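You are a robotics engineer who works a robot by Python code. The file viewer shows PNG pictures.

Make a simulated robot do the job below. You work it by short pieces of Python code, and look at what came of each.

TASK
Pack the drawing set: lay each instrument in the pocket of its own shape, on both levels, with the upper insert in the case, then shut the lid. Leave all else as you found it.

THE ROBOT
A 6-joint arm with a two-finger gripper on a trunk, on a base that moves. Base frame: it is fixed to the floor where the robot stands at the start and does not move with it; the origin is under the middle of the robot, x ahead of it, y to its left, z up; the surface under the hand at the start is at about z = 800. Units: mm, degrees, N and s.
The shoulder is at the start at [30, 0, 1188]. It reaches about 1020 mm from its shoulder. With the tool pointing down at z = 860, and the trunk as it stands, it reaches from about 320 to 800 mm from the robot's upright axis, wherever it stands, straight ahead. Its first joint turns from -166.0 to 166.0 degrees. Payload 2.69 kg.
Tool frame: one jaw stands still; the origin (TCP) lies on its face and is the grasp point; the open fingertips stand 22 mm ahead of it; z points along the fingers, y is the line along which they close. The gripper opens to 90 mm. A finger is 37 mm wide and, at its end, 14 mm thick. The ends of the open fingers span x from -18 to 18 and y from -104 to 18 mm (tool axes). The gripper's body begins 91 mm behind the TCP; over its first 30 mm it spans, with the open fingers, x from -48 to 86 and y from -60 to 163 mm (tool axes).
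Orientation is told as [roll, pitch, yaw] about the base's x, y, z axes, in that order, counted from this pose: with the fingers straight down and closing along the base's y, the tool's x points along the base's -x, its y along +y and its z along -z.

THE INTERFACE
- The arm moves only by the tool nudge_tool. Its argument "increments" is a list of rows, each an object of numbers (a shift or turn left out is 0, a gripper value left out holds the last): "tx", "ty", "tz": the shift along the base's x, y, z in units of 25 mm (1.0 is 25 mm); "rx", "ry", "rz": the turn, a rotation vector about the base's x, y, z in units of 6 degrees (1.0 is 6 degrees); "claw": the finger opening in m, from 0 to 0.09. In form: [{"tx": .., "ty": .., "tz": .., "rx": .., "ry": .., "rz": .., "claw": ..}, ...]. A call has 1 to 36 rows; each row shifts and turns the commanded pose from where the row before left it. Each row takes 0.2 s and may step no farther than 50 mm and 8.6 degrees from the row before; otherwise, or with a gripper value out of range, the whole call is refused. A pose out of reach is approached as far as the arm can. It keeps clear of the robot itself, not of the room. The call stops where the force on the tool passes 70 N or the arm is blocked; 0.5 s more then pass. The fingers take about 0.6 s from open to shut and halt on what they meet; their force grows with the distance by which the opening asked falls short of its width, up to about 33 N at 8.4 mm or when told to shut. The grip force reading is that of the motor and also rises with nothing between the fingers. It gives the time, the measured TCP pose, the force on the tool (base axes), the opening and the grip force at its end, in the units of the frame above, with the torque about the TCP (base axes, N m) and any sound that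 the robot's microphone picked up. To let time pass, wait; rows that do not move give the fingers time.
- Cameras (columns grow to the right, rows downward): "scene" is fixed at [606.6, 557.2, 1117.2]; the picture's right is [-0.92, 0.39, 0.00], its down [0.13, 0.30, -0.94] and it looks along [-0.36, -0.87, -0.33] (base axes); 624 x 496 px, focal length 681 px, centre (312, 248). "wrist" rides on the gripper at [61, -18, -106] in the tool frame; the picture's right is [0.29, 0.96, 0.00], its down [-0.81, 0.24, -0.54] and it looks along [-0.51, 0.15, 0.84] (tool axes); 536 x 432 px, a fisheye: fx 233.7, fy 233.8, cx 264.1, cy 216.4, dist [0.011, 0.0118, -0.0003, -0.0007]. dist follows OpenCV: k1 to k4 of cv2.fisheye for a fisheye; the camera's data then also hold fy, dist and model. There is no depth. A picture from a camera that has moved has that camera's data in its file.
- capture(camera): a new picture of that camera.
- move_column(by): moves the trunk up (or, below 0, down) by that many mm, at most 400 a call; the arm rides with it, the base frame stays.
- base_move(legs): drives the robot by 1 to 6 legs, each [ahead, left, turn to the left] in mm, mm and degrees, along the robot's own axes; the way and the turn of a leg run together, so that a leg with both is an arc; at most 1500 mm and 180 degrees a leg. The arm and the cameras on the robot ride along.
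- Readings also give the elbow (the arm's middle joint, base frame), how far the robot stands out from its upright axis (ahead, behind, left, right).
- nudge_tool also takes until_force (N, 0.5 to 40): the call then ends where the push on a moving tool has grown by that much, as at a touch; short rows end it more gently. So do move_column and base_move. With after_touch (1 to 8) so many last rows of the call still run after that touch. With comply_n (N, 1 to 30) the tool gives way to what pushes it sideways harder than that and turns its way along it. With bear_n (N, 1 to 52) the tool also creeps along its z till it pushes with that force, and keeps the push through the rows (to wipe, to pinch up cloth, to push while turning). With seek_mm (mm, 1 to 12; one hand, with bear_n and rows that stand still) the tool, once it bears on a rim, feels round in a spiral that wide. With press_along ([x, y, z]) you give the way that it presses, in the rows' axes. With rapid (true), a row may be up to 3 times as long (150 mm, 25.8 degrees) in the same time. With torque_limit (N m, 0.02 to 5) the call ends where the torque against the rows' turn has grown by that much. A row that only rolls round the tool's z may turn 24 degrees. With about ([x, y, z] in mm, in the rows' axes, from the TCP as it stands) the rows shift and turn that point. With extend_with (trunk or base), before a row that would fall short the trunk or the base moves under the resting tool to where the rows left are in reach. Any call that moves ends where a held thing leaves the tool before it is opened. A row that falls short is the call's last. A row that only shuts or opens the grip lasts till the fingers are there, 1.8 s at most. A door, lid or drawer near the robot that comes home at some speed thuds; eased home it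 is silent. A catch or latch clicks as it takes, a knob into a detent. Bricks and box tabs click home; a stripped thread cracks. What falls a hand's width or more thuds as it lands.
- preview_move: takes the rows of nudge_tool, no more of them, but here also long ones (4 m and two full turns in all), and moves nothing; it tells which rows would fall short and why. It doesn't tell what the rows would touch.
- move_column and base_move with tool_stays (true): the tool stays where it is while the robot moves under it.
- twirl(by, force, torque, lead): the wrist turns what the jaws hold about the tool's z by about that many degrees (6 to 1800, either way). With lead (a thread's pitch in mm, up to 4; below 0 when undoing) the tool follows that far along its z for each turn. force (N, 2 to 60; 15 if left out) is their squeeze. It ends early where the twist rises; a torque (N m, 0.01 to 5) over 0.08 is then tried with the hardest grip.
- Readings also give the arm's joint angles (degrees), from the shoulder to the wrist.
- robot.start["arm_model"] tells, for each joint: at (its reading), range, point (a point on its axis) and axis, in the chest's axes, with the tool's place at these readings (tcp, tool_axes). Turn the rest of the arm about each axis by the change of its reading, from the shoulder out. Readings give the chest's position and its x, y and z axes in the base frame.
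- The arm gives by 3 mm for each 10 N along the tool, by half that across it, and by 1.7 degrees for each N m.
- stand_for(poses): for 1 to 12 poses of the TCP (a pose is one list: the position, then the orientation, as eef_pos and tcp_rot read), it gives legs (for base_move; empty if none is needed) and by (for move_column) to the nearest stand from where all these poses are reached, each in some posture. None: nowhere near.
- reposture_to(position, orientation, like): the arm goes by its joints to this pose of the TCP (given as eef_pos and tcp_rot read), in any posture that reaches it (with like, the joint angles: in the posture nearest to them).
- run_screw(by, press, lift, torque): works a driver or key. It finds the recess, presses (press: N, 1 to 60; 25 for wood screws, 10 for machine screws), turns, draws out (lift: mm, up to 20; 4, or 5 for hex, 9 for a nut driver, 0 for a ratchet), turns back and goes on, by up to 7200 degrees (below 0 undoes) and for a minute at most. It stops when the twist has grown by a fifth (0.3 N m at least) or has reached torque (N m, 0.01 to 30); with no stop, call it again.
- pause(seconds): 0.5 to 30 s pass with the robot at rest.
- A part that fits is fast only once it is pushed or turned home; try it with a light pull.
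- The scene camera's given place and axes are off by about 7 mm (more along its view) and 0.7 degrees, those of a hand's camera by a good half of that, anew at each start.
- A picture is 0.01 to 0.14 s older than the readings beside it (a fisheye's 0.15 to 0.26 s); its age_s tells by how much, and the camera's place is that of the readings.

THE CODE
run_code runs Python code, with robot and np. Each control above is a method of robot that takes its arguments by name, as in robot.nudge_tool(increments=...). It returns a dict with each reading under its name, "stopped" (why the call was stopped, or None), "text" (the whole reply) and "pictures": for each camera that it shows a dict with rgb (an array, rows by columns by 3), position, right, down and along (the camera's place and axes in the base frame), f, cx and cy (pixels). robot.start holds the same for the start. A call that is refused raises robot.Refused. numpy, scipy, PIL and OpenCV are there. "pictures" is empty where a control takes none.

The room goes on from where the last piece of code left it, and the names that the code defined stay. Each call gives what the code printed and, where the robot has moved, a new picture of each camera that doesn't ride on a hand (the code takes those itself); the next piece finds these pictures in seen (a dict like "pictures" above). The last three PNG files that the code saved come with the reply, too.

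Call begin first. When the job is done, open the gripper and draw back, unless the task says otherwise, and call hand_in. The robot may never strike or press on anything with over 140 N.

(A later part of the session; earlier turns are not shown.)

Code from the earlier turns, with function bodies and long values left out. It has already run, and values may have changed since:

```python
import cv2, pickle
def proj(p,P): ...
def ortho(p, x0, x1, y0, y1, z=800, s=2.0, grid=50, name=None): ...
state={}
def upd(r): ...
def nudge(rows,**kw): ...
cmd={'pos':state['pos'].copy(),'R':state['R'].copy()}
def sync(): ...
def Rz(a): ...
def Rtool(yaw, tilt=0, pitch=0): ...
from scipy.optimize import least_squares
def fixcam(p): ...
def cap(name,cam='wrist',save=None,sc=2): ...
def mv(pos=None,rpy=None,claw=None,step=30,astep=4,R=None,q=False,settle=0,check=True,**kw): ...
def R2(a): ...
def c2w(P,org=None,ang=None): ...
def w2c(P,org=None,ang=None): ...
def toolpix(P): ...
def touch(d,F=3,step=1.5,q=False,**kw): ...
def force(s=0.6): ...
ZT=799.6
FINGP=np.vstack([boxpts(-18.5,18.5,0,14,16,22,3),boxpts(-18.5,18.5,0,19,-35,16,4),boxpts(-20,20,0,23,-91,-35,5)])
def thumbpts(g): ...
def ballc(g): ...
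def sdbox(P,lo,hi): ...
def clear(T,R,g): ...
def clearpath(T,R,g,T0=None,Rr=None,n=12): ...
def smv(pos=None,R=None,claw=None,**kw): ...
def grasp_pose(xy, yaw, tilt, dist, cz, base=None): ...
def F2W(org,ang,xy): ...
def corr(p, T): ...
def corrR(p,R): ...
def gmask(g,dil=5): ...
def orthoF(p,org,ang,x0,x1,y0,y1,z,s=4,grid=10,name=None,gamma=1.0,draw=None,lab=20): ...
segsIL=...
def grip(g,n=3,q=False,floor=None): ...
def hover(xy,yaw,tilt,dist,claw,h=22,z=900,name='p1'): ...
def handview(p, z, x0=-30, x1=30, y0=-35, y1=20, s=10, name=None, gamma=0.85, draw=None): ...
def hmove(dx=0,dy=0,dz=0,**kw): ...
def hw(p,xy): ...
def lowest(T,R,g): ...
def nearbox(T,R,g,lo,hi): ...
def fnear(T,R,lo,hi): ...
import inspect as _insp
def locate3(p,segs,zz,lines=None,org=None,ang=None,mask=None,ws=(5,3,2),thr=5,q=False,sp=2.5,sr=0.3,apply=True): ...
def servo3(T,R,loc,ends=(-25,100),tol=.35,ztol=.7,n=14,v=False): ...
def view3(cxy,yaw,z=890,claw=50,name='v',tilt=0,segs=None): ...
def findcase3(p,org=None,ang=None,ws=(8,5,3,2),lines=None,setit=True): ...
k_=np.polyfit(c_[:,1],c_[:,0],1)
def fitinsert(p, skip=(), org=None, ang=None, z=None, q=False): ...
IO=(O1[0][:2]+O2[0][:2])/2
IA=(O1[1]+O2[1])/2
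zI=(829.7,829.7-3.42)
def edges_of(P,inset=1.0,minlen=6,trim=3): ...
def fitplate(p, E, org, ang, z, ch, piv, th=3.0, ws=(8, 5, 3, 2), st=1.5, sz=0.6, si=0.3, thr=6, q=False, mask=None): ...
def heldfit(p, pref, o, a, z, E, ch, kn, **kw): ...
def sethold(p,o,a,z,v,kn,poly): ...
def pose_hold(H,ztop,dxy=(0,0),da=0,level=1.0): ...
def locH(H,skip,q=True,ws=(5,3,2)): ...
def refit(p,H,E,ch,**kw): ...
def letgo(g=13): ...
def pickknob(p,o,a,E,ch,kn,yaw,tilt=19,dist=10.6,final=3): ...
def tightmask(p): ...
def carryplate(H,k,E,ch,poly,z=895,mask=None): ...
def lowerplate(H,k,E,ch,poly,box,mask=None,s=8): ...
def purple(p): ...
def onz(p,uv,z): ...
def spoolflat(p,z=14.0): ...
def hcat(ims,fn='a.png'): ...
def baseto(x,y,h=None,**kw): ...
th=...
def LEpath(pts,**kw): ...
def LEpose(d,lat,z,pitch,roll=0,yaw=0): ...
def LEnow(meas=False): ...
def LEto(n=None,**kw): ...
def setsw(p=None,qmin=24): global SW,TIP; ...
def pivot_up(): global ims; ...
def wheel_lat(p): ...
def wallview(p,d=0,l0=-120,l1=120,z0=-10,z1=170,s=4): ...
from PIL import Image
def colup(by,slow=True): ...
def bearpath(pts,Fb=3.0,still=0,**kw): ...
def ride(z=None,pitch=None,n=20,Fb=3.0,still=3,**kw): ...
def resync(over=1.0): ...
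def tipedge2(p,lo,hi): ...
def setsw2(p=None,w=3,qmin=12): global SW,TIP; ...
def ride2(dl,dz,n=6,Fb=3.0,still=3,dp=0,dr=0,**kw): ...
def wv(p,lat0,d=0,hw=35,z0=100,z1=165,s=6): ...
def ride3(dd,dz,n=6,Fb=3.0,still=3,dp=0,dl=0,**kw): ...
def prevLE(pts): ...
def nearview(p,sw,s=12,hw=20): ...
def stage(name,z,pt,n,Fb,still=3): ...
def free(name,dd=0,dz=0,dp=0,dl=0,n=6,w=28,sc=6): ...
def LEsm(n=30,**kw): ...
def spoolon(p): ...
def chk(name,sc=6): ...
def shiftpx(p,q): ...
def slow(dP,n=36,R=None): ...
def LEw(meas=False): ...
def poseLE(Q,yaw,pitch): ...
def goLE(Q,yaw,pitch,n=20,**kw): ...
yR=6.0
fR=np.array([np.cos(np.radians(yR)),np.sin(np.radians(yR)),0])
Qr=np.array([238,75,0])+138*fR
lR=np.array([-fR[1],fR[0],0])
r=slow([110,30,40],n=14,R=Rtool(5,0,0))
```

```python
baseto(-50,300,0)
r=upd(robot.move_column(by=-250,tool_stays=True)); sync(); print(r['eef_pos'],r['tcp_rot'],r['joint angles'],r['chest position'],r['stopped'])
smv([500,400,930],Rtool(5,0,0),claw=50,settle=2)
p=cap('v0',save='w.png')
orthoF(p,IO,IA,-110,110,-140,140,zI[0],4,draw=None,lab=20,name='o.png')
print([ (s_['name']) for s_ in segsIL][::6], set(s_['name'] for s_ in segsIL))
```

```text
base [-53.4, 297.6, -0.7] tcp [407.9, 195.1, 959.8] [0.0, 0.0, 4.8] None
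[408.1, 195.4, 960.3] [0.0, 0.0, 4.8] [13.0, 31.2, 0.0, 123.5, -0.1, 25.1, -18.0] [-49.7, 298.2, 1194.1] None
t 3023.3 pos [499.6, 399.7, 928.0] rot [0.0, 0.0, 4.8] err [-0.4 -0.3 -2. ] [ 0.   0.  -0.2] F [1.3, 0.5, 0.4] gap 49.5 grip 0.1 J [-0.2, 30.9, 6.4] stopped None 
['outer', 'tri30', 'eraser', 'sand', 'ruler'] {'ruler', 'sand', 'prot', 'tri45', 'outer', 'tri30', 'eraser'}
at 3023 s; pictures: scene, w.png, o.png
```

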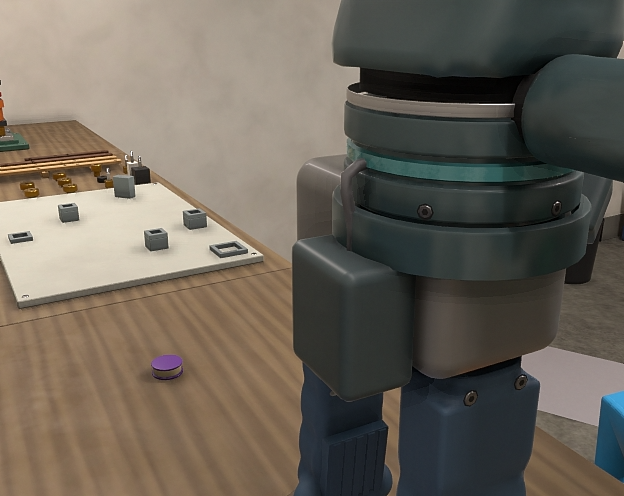

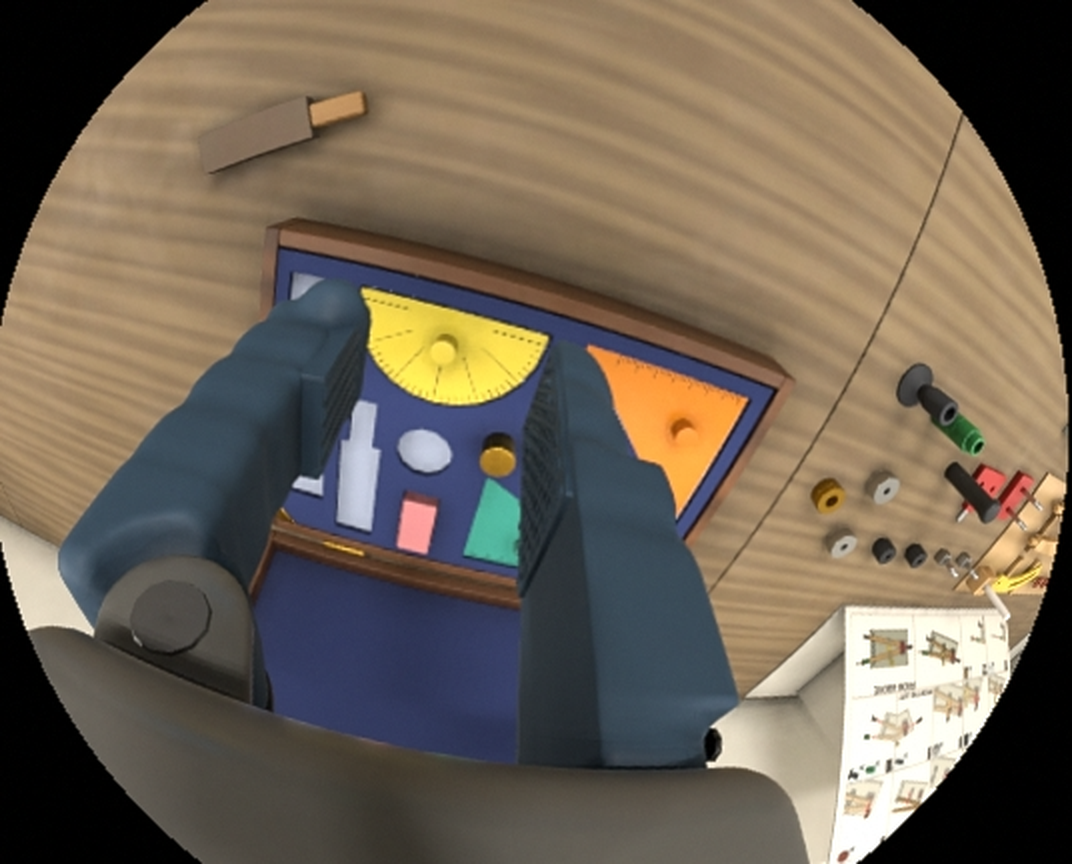

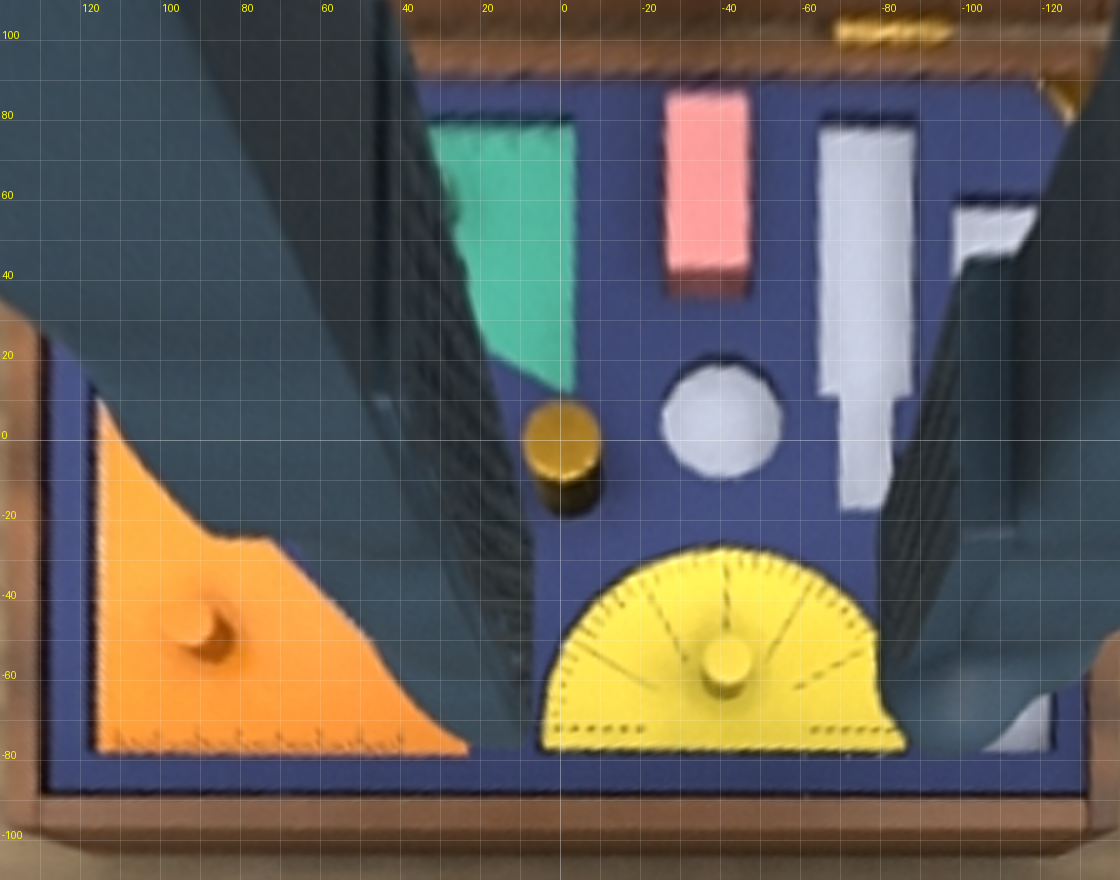

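```python
SPC=np.array([5.3,-37.7])
def clr_items(T,R,g):
    out={}
    for nm,Pts in (('f',FINGP),('t',np.vstack([thumbpts(g),thumbpts(g+6)]))):
        W=Pts@R.T+T; Q=np.c_[w2c(W,IO,IA),W[:,2]-zI[0]]
        def cyl(c,r,h): 
            dr=np.linalg.norm(Q[:,:2]-c,axis=1)-r; dz=Q[:,2]-h
            return np.where((dr>0)&(dz>0),np.hypot(dr,dz),np.maximum(dr,dz)).min()
        out[nm+'knob']=cyl([-12,0],9,15.5); out[nm+'prot']=cyl([-61,-39.5],6.5,10)
        out[nm+'eras']=sdbox(Q,[35,-46,-4],[80,-26,9]).min(); out[nm+'low']=Q[:,2].min()
    return {k:round(float(v),1) for k,v in out.items()}
print(FINGP.min(0),FINGP.max(0),len(FINGP))
for dyaw in (0,-10,-18,-25):
  for ox in (0,3,6):
    yaw=IA+dyaw; T,R=grasp_pose(F2W(IO,IA,SPC)+R2(yaw)@[ox,0],yaw,8,14.25+0.9,1.5,base=zI[0])
    b,f=clear(T,R,29); print(dyaw,ox,clr_items(T,R,27),{k:round(float(v)) for k,v in b.items() if v<40})
for g in (26,27,28,29,34,36):
    T,R=grasp_pose([0,0],0,8,15.15,5.0); W=thumbpts(g)@R.T+T; bc=np.r_[0,ballc(g)]@R.T+T; print(g,lowest(T,R,g)[0]-ZT,lowest(T,R,g)[1]-ZT,bc-[0,0,ZT])
```

```text
[-20.   0. -91.] [20. 23. 22.] 878
0 0 {'fknob': -4.3, 'fprot': 43.8, 'feras': 11.5, 'flow': 1.5, 'tknob': 42.6, 'tprot': 40.7, 'teras': 12.5, 'tlow': 1.1} {}
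0 3 {'fknob': -4.1, 'fprot': 46.6, 'feras': 8.6, 'flow': 1.5, 'tknob': 42.9, 'tprot': 43.5, 'teras': 10.9, 'tlow': 1.1} {}
0 6 {'fknob': -2.4, 'fprot': 49.5, 'feras': 5.8, 'flow': 1.5, 'tknob': 43.3, 'tprot': 46.4, 'teras': 8.7, 'tlow': 1.1} {}
-10 0 {'fknob': -3.8, 'fprot': 47.3, 'feras': 8.8, 'flow': 1.5, 'tknob': 39.8, 'tprot': 35.8, 'teras': 17.4, 'tlow': 1.1} {}
-10 3 {'fknob': -0.9, 'fprot': 49.9, 'feras': 5.8, 'flow': 1.5, 'tknob': 40.5, 'tprot': 38.7, 'teras': 15.3, 'tlow': 1.1} {}
-10 6 {'fknob': 2.1, 'fprot': 52.5, 'feras': 2.9, 'flow': 1.5, 'tknob': 41.1, 'tprot': 41.6, 'teras': 13.6, 'tlow': 1.1} {}
-18 0 {'fknob': 0.7, 'fprot': 50.3, 'feras': 6.2, 'flow': 1.5, 'tknob': 37.3, 'tprot': 32.1, 'teras': 20.6, 'tlow': 1.1} {'lid': 31}
-18 3 {'fknob': 3.7, 'fprot': 52.6, 'feras': 3.3, 'flow': 1.5, 'tknob': 38.0, 'tprot': 35.1, 'teras': 18.9, 'tlow': 1.1} {'lid': 29}
-18 6 {'fknob': 6.7, 'fprot': 55.0, 'feras': 0.5, 'flow': 1.5, 'tknob': 39.0, 'tprot': 38.1, 'teras': 17.5, 'tlow': 1.1} {'lid': 26}
-25 0 {'fknob': 4.1, 'fprot': 53.0, 'feras': 3.5, 'flow': 1.5, 'tknob': 34.7, 'tprot': 28.8, 'teras': 23.5, 'tlow': 1.1} {'lid': 16}
-25 3 {'fknob': 7.1, 'fprot': 55.1, 'feras': 0.7, 'flow': 1.5, 'tknob': 35.7, 'tprot': 31.8, 'teras': 22.0, 'tlow': 1.1} {'lid': 13}
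-25 6 {'fknob': 10.1, 'fprot': 57.2, 'feras': -1.8, 'flow': 1.5, 'tknob': 36.9, 'tprot': 34.8, 'teras': 20.9, 'tlow': 1.1} {'lid': 10}
26 5.0 6.006137643799889 [  0.         -22.39222684  15.61173791]
27 5.0 5.8009466715903955 [  0.         -23.3732167   15.40654694]
28 5.0 5.595755699380788 [  0.         -24.35420657  15.20135597]
29 5.0 5.390564727171295 [  0.         -25.33519643  14.99616499]
34 5.0 4.364609866123828 [  0.         -30.24014574  13.97021013]
36 5.0 3.9542279217048417 [  0.         -32.20212546  13.55982819]
at 3023 s; pictures: none, as the robot has not moved
```

```python
ySP=IA-20; oxS=2.2
def circfit(p,c0,z,R_=14.25,a0=-100,a1=100,mask=None,q=False):
    f=purple(p).astype(np.float32); O=tightmask(p) if mask is None else mask; c=np.array(c0,float)
    am=np.arctan2(*(c-np.array(p['position'][:2]))[::-1])
    uv=proj(p,np.c_[c+np.array([[0,0],[4,0],[0,4],[-4,0],[0,-4]]),np.full(5,z)]).astype(np.float32); hi=np.median(cv2.remap(f,uv[None,:,0],uv[None,:,1],cv2.INTER_LINEAR))
    for it in range(3):
        E=[]; rs=np.arange(5,21,0.1)
        for a in am+np.radians(np.arange(a0,a1+1,5)):
            W=np.c_[c+rs[:,None]*[np.cos(a),np.sin(a)],np.full(len(rs),z)]; uv=proj(p,W).astype(np.float32)
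            g=cv2.remap(f,uv[None,:,0],uv[None,:,1],cv2.INTER_LINEAR)[0]; lo=g[-15:].mean(); k=np.nonzero(g<(hi+lo)/2)[0]
            if len(k) and k[0]>3 and hi-lo>0.04 and not O[np.round(uv[:k[0]+12,1]).astype(int),np.round(uv[:k[0]+12,0]).astype(int)].any(): E.append(W[k[0],:2])
        E=np.array(E); so=least_squares(lambda x:np.r_[np.linalg.norm(E-x[:2],axis=1)-x[2],(x[2]-R_)*1.5],np.r_[c,R_],loss='soft_l1',f_scale=.3); c=so.x[:2]
    if not q: print('circle',c.round(2),'r',so.x[2].round(2),'n',len(E),'res',np.abs(so.fun[:-1]).mean().round(2))
    return c
sp0=onz(seen['scene'],np.array([[167.,362.]]),ZT+11.3)[0,:2] if 'scene' in seen else None; print('scene guess',sp0)
sp=np.array([521.,-3.])
smv([500,250,930],Rtool(-5,0,0),claw=40,q=True)
p=hover(sp+R2(ySP)@[oxS,0],ySP,8,16.5,38,h=32)
c0=spoolflat(p,ZT+11.3); print(c0); sp=circfit(p,c0[2],ZT+11.3,mask=gmask(p['gap']))
cc=p['tcp']+22*p['R'][:,2]; k_=R2(-ySP)@(sp-cc[:2]); print('spool in hand frame',k_)
th=np.linspace(0,2*np.pi,50); im=handview(p,ZT+11.3,-35,35,-50,20,10,name='o.png',draw=[k_+14.25*np.c_[np.cos(th),np.sin(th)]])
```

```text
scene guess [514.84116956  -9.13554251]
t 3029.4 pos [526.7, 6.9, 852.8] rot [8.0, -0.2, -15.1] err [ 0.1 -2.5 -0.6] [-0.1 -0.2 -0. ] F [0.3, 0.5, 0.4] gap 38.1 grip 0.0 J [12.3, 39.2, -25.4] stopped None 
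(array([220490.84375, 307429.8125 ]), 1792118.75, array([1564.45935273, 1556.72414879]), 4349)
Traceback (most recent call last):
  File "code444", line 19, in <module>
    c0=spoolflat(p,ZT+11.3); print(c0); sp=circfit(p,c0[2],ZT+11.3,mask=gmask(p['gap']))
                                           ~~~~~~~^^^^^^^^^^^^^^^^^^^^^^^^^^^^^^^^^^^^^^
  File "code444", line 12, in circfit
    E=np.array(E); so=least_squares(lambda x:np.r_[np.linalg.norm(E-x[:2],axis=1)-x[2],(x[2]-R_)*1.5],np.r_[c,R_],loss='soft_l1',f_scale=.3); c=so.x[:2]
                      ~~~~~~~~~~~~~^^^^^^^^^^^^^^^^^^^^^^^^^^^^^^^^^^^^^^^^^^^^^^^^^^^^^^^^^^^^^^^^^^^^^^^^^^^^^^^^^^^^^^^^^^^^^^^^^^^^^^^^^
  File "code444", line 12, in <lambda>
    E=np.array(E); so=least_squares(lambda x:np.r_[np.linalg.norm(E-x[:2],axis=1)-x[2],(x[2]-R_)*1.5],np.r_[c,R_],loss='soft_l1',f_scale=.3); c=so.x[:2]
                                                                  ~^~~~~~
ValueError: operands could not be broadcast together with shapes (0,) (2,)
at 3029 s; pictures: scene, w.png
```

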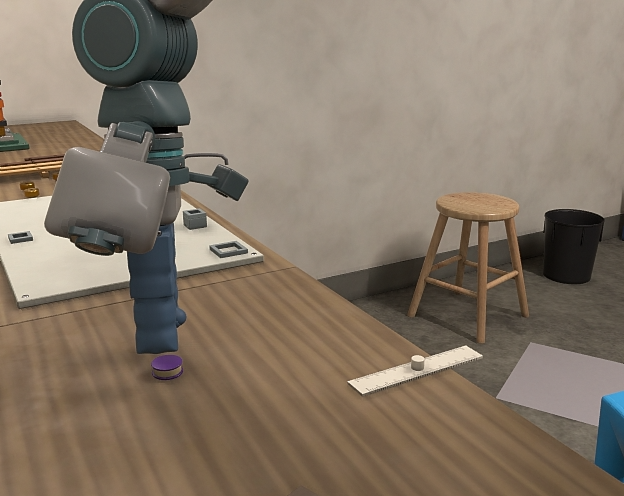

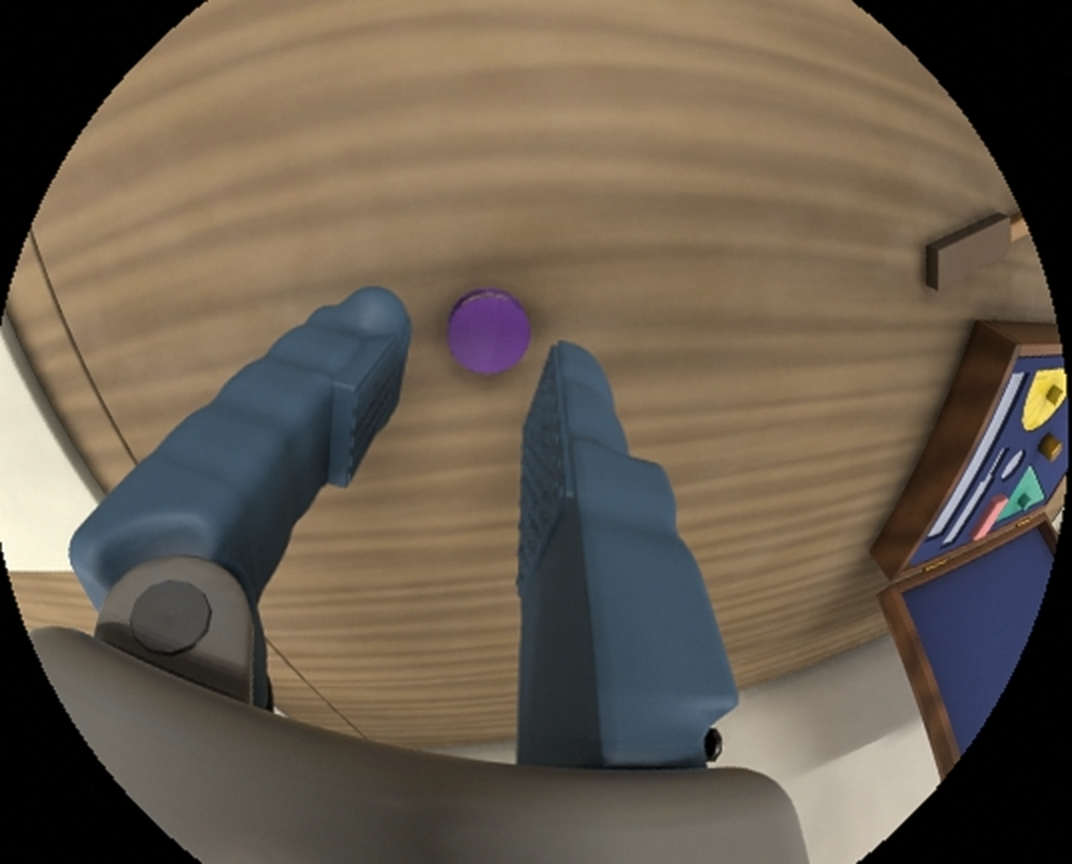

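```python
sp=circfit(p,onz(p,np.array([[244.3,166.]]),ZT+11.3)[0,:2],ZT+11.3,mask=gmask(p['gap']))
def inhand(p,c):
    cc=p['tcp']+22*p['R'][:,2]; yaw=np.degrees(np.arctan2(-p['R'][1,0],-p['R'][0,0])); return R2(-yaw)@(c-cc[:2])
print(inhand(p,sp))
for h in (20,20,14):
    T,R=grasp_pose(sp+R2(ySP)@[oxS,0],ySP,8,16.6,h)
    mv(corr(p,T),R=corrR(p,R),claw=34,settle=3,step=6,q=True,check=False)
    p=cap('p1'); sp=circfit(p,sp,ZT+11.3); k_=inhand(p,sp); print(k_.round(2),state['r']['finger_gap'],(p['tcp']+22*p['R'][:,2])[2]-ZT)
th=np.linspace(0,2*np.pi,50); im=handview(p,ZT+11.3,-35,35,-50,20,10,name='o.png',draw=[k_+14.25*np.c_[np.cos(th),np.sin(th)]])
```

```text
circle [519.04  -2.94] r 13.88 n 41 res 0.09
[ -4.90703779 -14.55658449]
circle [518.39  -2.79] r 14.14 n 41 res 0.09
[ -1.87 -18.06] 33.9 20.71410248768541
circle [519.19  -3.  ] r 14.15 n 41 res 0.11
[ -1.56 -16.12] 33.9 20.71410248768541
circle [518.13  -2.61] r 14.13 n 41 res 0.11
[ -3.11 -16.75] 33.9 12.314102487685432
at 3033 s; pictures: scene, o.png
```

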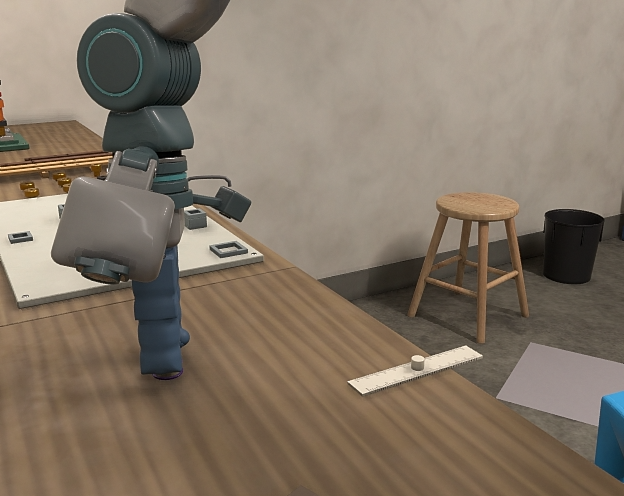

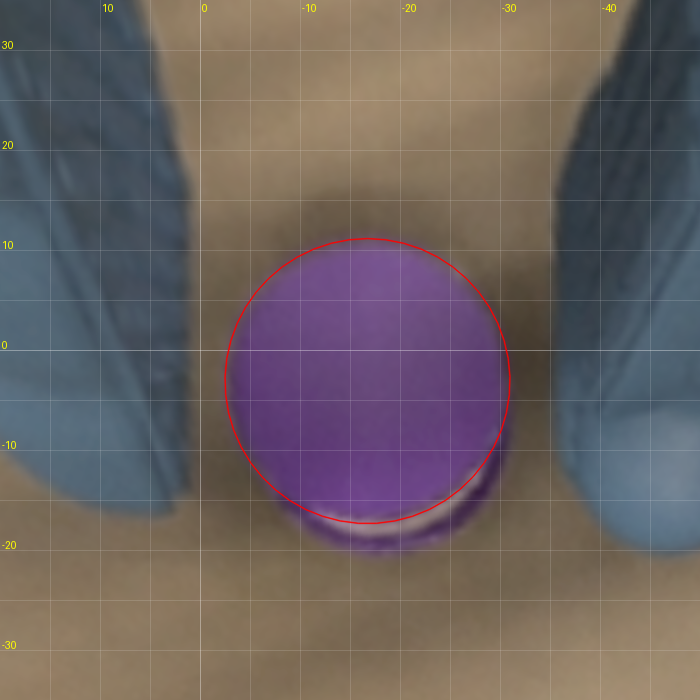

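```python
hmove(dz=-7,step=2.5); r=touch([0,0,-9],2.5,1.0); F,_=force(); print(F)
p=cap('p2'); sp=circfit(p,sp,ZT+11.3); k_=inhand(p,sp); print(k_.round(2),(p['tcp']+22*p['R'][:,2])[2]-ZT)
hmove(dz=2.6,dy=float(np.clip(k_[1]+15.8,-2,1)),dx=float(np.clip(k_[0]+oxS,-2,2)),step=1)
grip(29,2); r=grip(23.5,3)
p3=cap('p3'); hmove(dz=14,step=3,settle=2); p4=cap('p4',save='w.png'); print(state['r']['finger_gap'],state['r']['grasp_force'])
ims=[]
for p_,z_ in ((p3,ZT+11.3),(p4,ZT+11.3+p4['tcp'][2]-p3['tcp'][2])):
    c_=circfit(p_,hw(p_,[-2.2,-15.3]),z_); k_=inhand(p_,c_); print(k_.round(2),'tip below top',z_-(p_['tcp']+22*p_['R'][:,2])[2])
    ims.append(Image.fromarray(handview(p_,z_,-30,25,-45,15,10,draw=[k_+14.25*np.c_[np.cos(th),np.sin(th)]])))
hcat(ims)
```

```text
touch [526.4, 10.5, 824.4] [8.0, 0.0, -15.1] F [-1.4, 0.4, 2.2] gap 33.9 stopped stopped in row 6: the force on the tool 
[0.2 0.3 1.1]
circle [519.81  -2.39] r 14.26 n 28 res 0.1
[ -2.96 -17.01] 2.9141024876853407
grip: gap 29.5 force 0.1 F [-0.5, -0.6, 0.6] pos [525.9, 9.4, 826.2] None
grip: gap 22.6 force 0.1 F [-0.9, -1.3, 8.2] pos [525.7, 8.7, 830.3] None
23.0 0.0
circle [520.46  -1.09] r 14.12 n 14 res 0.07
[ -2.47 -13.76] tip below top 2.401597187952916
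circle [513.12  -1.91] r 13.46 n 27 res 0.08
[ -7.85 -16.93] tip below top 2.380520469764292
at 3041 s; pictures: scene, w.png, a.png
```

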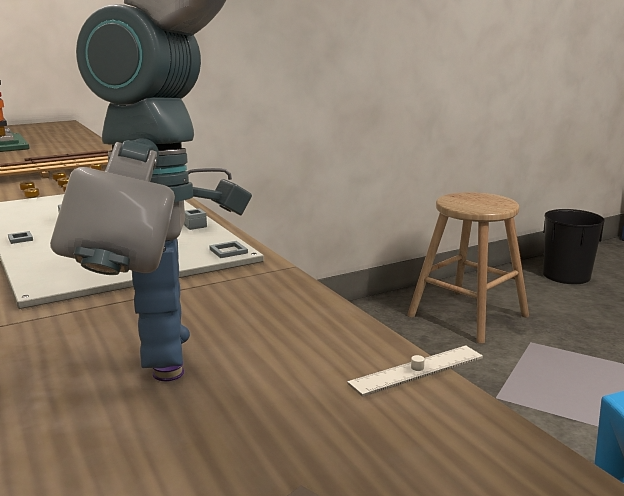

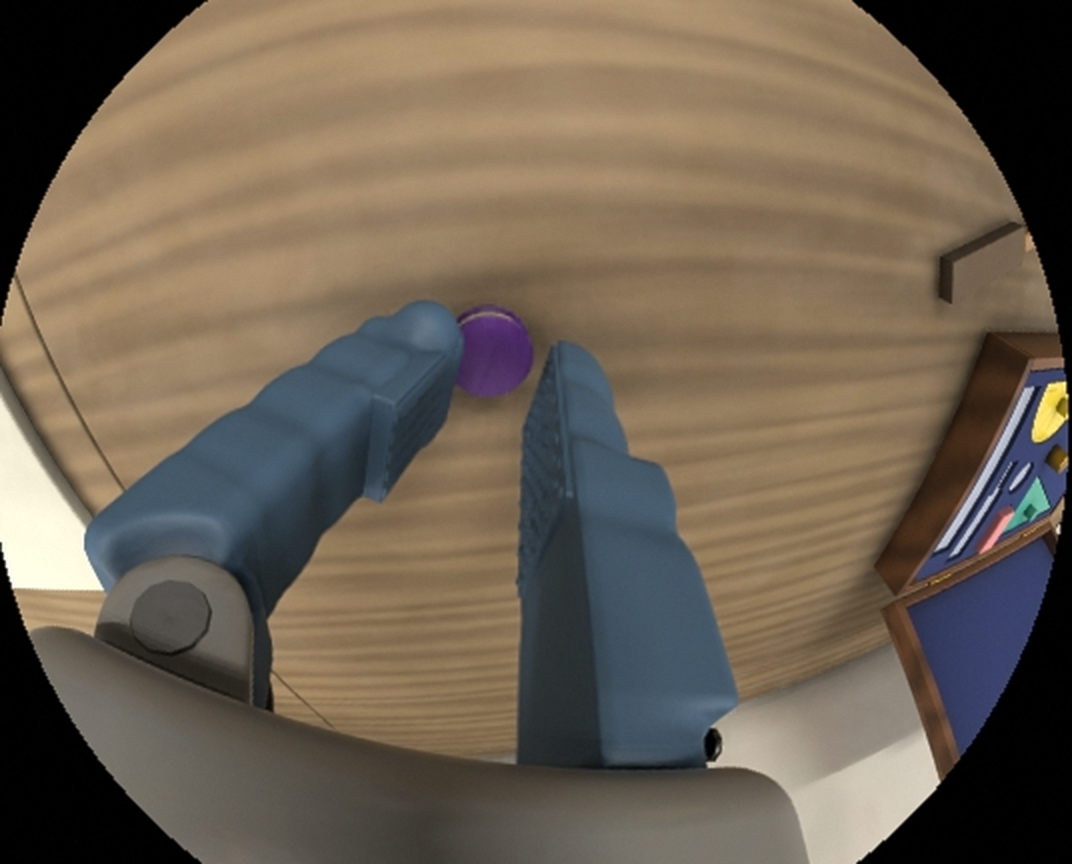

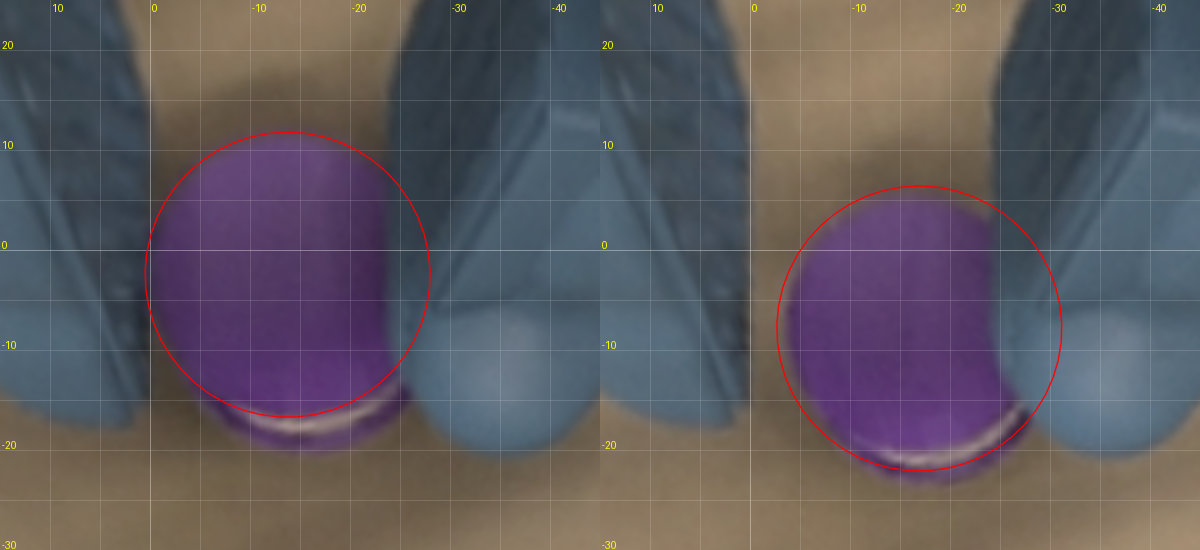

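```python
grip(34,3,floor=812)
for h in (14,):
    p=cap('p1'); sp=circfit(p,sp,ZT+11.3); 
    T,R=grasp_pose(sp+R2(ySP)@[oxS,0],ySP,8,16.4,h)
    mv(corr(p,T),R=corrR(p,R),settle=3,step=6,q=True,check=False)
    p=cap('p1'); sp=circfit(p,sp,ZT+11.3); k_=inhand(p,sp); print(k_.round(2),state['r']['finger_gap'],(p['tcp']+22*p['R'][:,2])[2]-ZT)
assert abs(k_[1]+16.8)<1.8
hmove(dz=-7,step=2.5); r=touch([0,0,-9],2.5,1.0); F,_=force(); print(F)
p=cap('p2'); sp=circfit(p,sp,ZT+11.3); k_=inhand(p,sp); print(k_.round(2),(p['tcp']+22*p['R'][:,2])[2]-ZT)
hmove(dz=.6,dy=float(np.clip(k_[1]+15.6,-2,1)),dx=float(np.clip(k_[0]+oxS,-2,2)),step=1); hmove(dz=-1.8,step=1); print(force())
grip(30,2); r=grip(24,3)
p3=cap('p3'); c_=circfit(p3,hw(p3,[-2.2,-15.3]),ZT+11.3); k_=inhand(p3,c_); print(k_.round(2))
handview(p3,ZT+11.3,-30,25,-45,15,10,draw=[k_+14.25*np.c_[np.cos(th),np.sin(th)]],name='a.png');
```

```text
grip: gap 34.0 force 0.1 F [0.7, 0.4, -0.1] pos [524.3, 8.9, 839.8] None
circle [518.02  -0.9 ] r 13.98 n 41 res 0.08
circle [517.16  -0.36] r 14.05 n 41 res 0.13
[ -2.83 -16.24] 34.0 14.18821304977621
touch [524.3, 11.6, 822.7] [7.5, -0.1, -15.1] F [2.0, -0.2, 1.3] gap 34.0 stopped stopped in row 9: the force on the tool 
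[1.3 0.  1.3]
circle [518.16  -0.97] r 14.16 n 26 res 0.07
[ -2.56 -16.58] 1.388213049776141
(array([1.9, 0.7, 2.8]), array([-0.12,  0.01,  0.06]))
grip: gap 29.6 force 0.7 F [-1.1, -0.8, 2.6] pos [523.9, 11.2, 821.2] None
grip: gap 25.9 force 5.9 F [-0.2, 0.0, 1.8] pos [524.4, 11.5, 821.2] None
circle [519.54   0.01] r 14.18 n 17 res 0.12
[ -1.76 -15.38]
at 3051 s; pictures: scene, a.png
```

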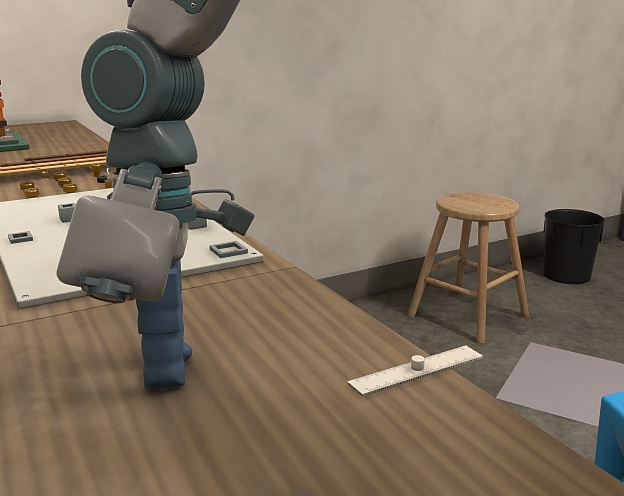

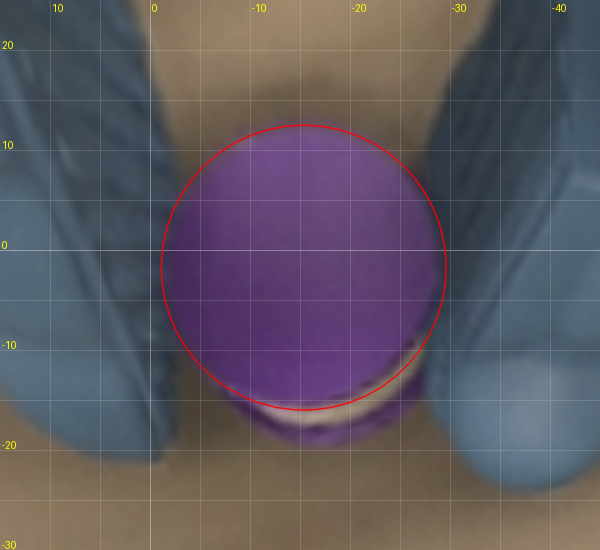

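```python
Ksp=p3['R'].T@(np.r_[c_,ZT+11.3]-p3['tcp']); print(Ksp)
hmove(dz=15,step=3,settle=2); p4=cap('p4',save='w.png'); print(state['r']['finger_gap'],state['r']['grasp_force'])
def spoolheld(p,name=None):
    K=p['tcp']+p['R']@Ksp; c_=circfit(p,K[:2],K[2],q=True); d=R2(-np.degrees(np.arctan2(-p['R'][1,0],-p['R'][0,0])))@(c_-K[:2])
    print('spool shift in hand',d.round(2),'gap',state['r']['finger_gap'],state['r']['grasp_force'])
    return Image.fromarray(handview(p,K[2],-30,25,-45,15,10,draw=[inhand(p,c_)+14.25*np.c_[np.cos(th),np.sin(th)]])),d
a_,_=spoolheld(p3); b_,_=spoolheld(p4); hcat([a_,b_])
```

```text
[  1.74360929 -13.6512155    8.50136996]
25.9 5.7
spool shift in hand [0.02 0.02] gap 25.9 5.7
spool shift in hand [-0.23 -0.16] gap 25.9 5.7
at 3053 s; pictures: scene, w.png, a.png
```

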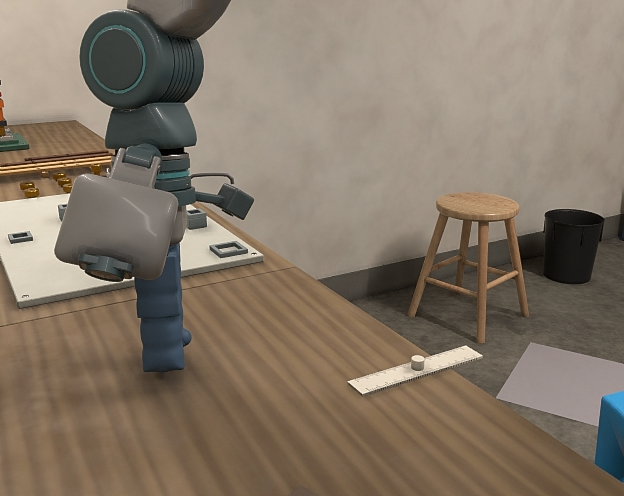

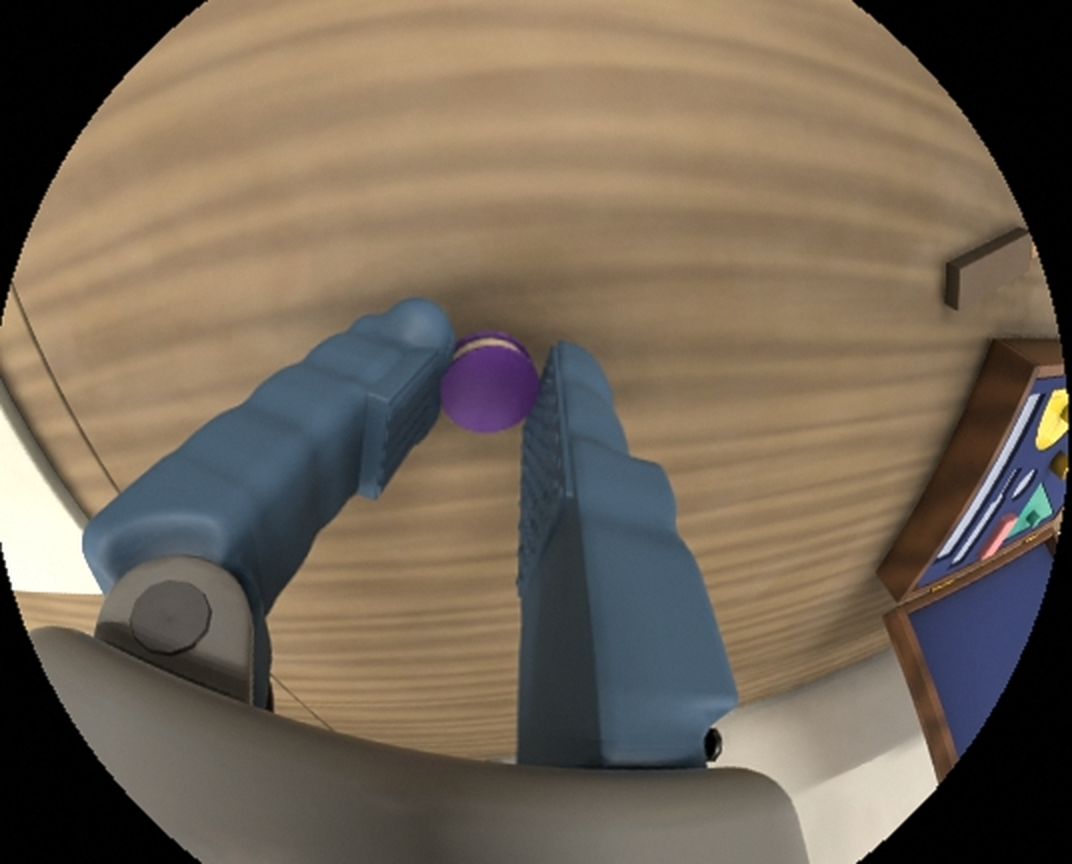

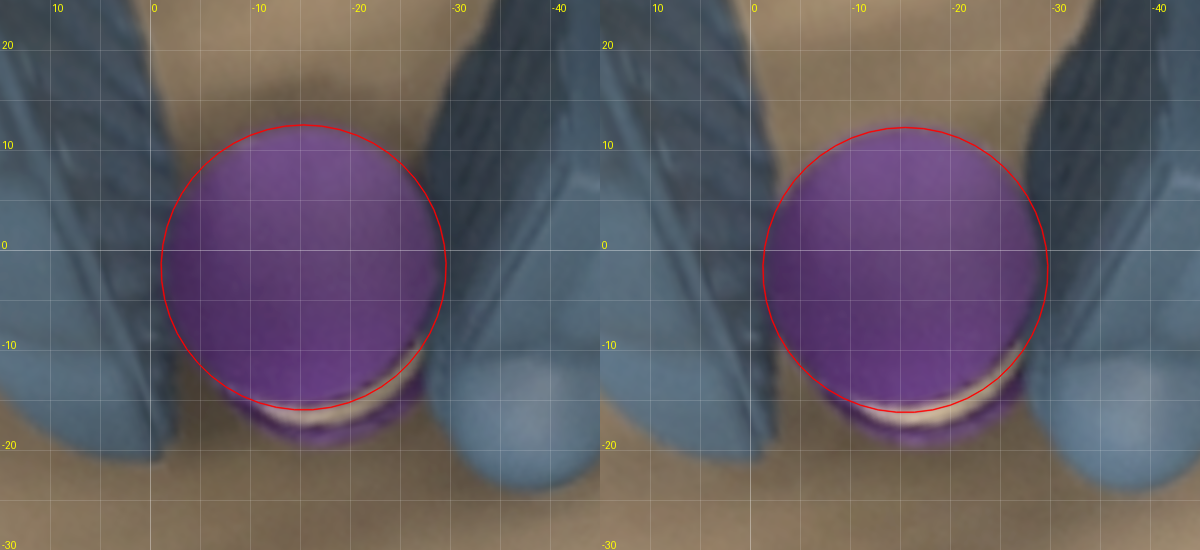

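```python
Rsp=p3['R'].copy()
def pose_sp(h,c=None):
    R=Rz(ySP-np.degrees(np.arctan2(-Rsp[1,0],-Rsp[0,0])))@Rsp
    return np.r_[F2W(IO,IA,SPC if c is None else c),zI[0]+h+11.3]-R@Ksp,R
T,R=pose_sp(26)
mv(np.r_[cmd['pos'][:2],895],q=True,step=10); smv(np.r_[T[:2],895],R,q=True,step=14,astep=3.5); smv(T,q=True,settle=2,step=8)
p=cap('q0',save='w.png'); a_,d_=spoolheld(p)
dense=Ksp+np.vstack([np.c_[15*np.cos(th),15*np.sin(th),0*th],np.c_[15*np.cos(th),15*np.sin(th),0*th-11.3]])@Rsp
m=np.zeros((432,536),np.uint8); cv2.fillConvexPoly(m,cv2.convexHull(toolpix(dense).astype(np.int32)),1)
HS=dict(mask=(cv2.dilate(m,np.ones((7,7),np.uint8))>0)|gmask(p['gap']))
locH(HS,[],q=False,ws=(8,5,3,2))(p)
circP=SPC+15.25*np.c_[np.cos(th),np.sin(th)]
orthoF(p,IO,IA,-50,90,-130,20,zI[0],7,draw=[circP]+[[s_['a'],s_['b']] for s_ in segsIL if s_['name'] in ('sand','ruler','eraser')],lab=10,name='o.png');
```

```text
spool shift in hand [-0.23 -0.48] gap 25.9 5.4
loc n 75 inl 75 med 0.07 dv [-0.29  1.33 -0.81  0.63 -0.01  0.33] sd [0.38 0.24 0.43] TCP [598.81 386.43 874.29]
at 3062 s; pictures: scene, w.png, o.png
```

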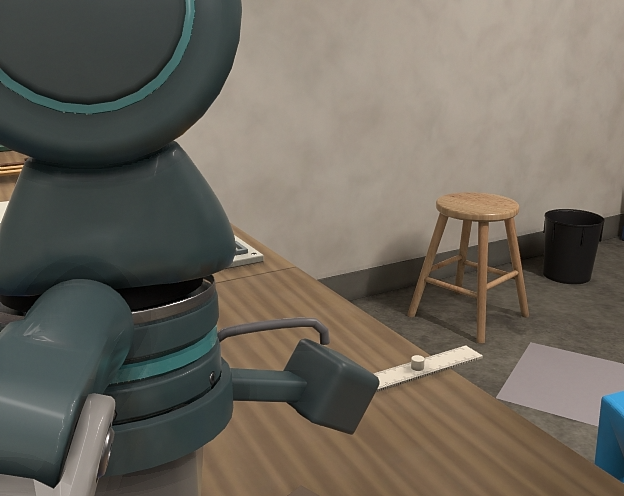

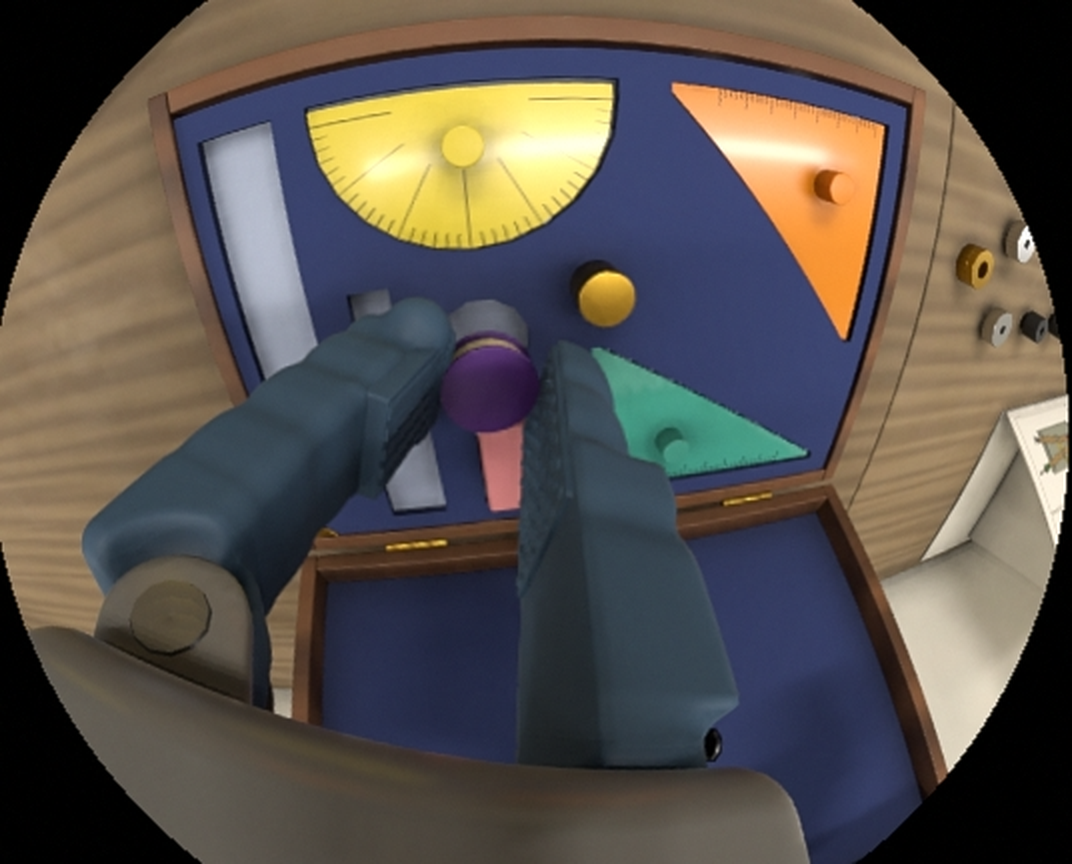

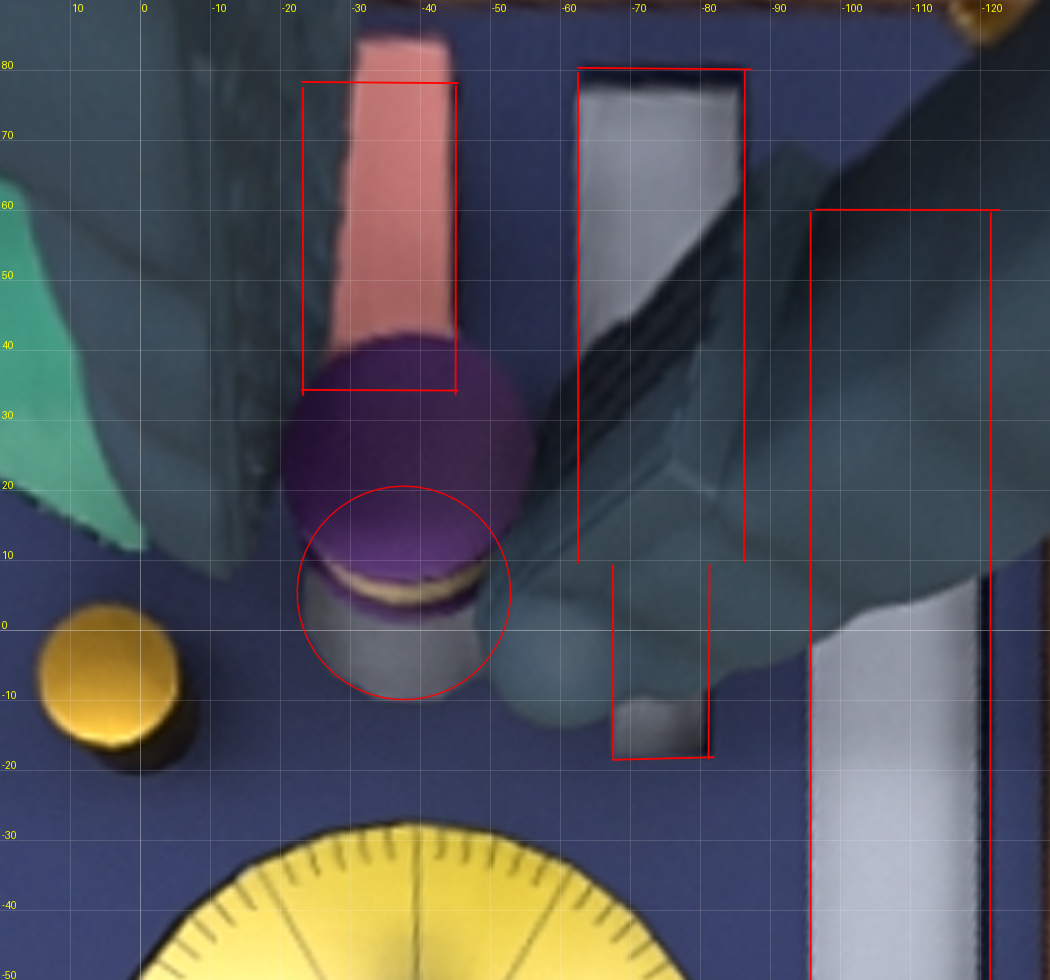

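```python
def rimfit(p,c0,R_=15.25,angs=np.arange(95,232,4)):
    g=cv2.cvtColor(p['rgb'],cv2.COLOR_RGB2GRAY).astype(np.float32); E=[]; rs=np.arange(11.5,19,0.1)
    for a in np.radians(angs):
        P=c0+rs[:,None]*[np.cos(a),np.sin(a)]; uv=proj(p,np.c_[c2w(P,IO,IA),np.full(len(rs),zI[0])]).astype(np.float32)
        v=cv2.remap(g,uv[None,:,0],uv[None,:,1],cv2.INTER_CUBIC)[0]; hi,lo=v[:8].mean(),v[-8:].mean()
        if hi-lo>10: k=np.nonzero(v<(hi+lo)/2)[0]; E.append(P[k[0]])
    E=np.array(E); so=least_squares(lambda x:np.r_[np.linalg.norm(E-x[:2],axis=1)-x[2],(x[2]-R_)*2],np.r_[c0,R_],loss='soft_l1',f_scale=.2); return so.x.round(2),len(E)
print(rimfit(p,SPC,angs=np.arange(105,222,3)))
SPC2=(SPC+np.array(rimfit(p,SPC,angs=np.arange(105,222,3))[0][:2])*2)/3; print(SPC2)
Ksp0=Ksp.copy(); Ksp=Ksp0+Rsp.T@np.r_[R2(ySP)@[0,-0.25],-0.4]
T,R=pose_sp(17,SPC2); mv(corr(p,T),R=corrR(p,R),q=True,settle=2,step=5,check=False)
p=servo3(T,R,locH(HS,[]),ends=(0,),tol=.6,ztol=1.0,n=4)
T,R=pose_sp(3,SPC2); print(clr_items(T,R,26)); mv(corr(p,T),R=corrR(p,R),q=True,settle=2,step=2.5,check=False); print(state['r']['ft_force'])
p=servo3(T,R,locH(HS,[]),ends=(0,),tol=.3,ztol=.7,n=10,v=True); a_,d_=spoolheld(p)
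orthoF(p,IO,IA,-30,50,-80,10,zI[0],10,draw=[SPC2+15.25*np.c_[np.cos(th),np.sin(th)]],lab=10,name='o.png');
```

```text
(array([  5.08, -38.4 ,  15.16]), 39)
[  5.15333333 -38.16666667]
  servo 2 worst 0.68 [-0.62 -0.06 -0.62] [ 0.33  0.14 -0.25] F [-0.7, 0.5, -0.4]
{'fknob': 3.4, 'fprot': 52.5, 'feras': 3.7, 'flow': 3.2, 'tknob': 36.1, 'tprot': 33.2, 'teras': 19.8, 'tlow': 3.0}
[0.5, -0.2, -0.3]
  servo 0 worst 0.91 [ 0.32 -0.75 -0.86] [-0.31 -0.    0.36] F [0.5, -0.2, -0.3]
  servo 1 worst 0.84 [ 0.51 -0.64  0.2 ] [ 0.01 -0.08  0.14] F [0.2, -0.4, -0.6]
  servo 2 worst 0.33 [ 0.18  0.26 -0.01] [-0.02 -0.07  0.13] F [-1.0, 0.1, -0.7]
spool shift in hand [ 0.64 -0.04] gap 25.9 5.5
at 3068 s; pictures: scene, o.png
```

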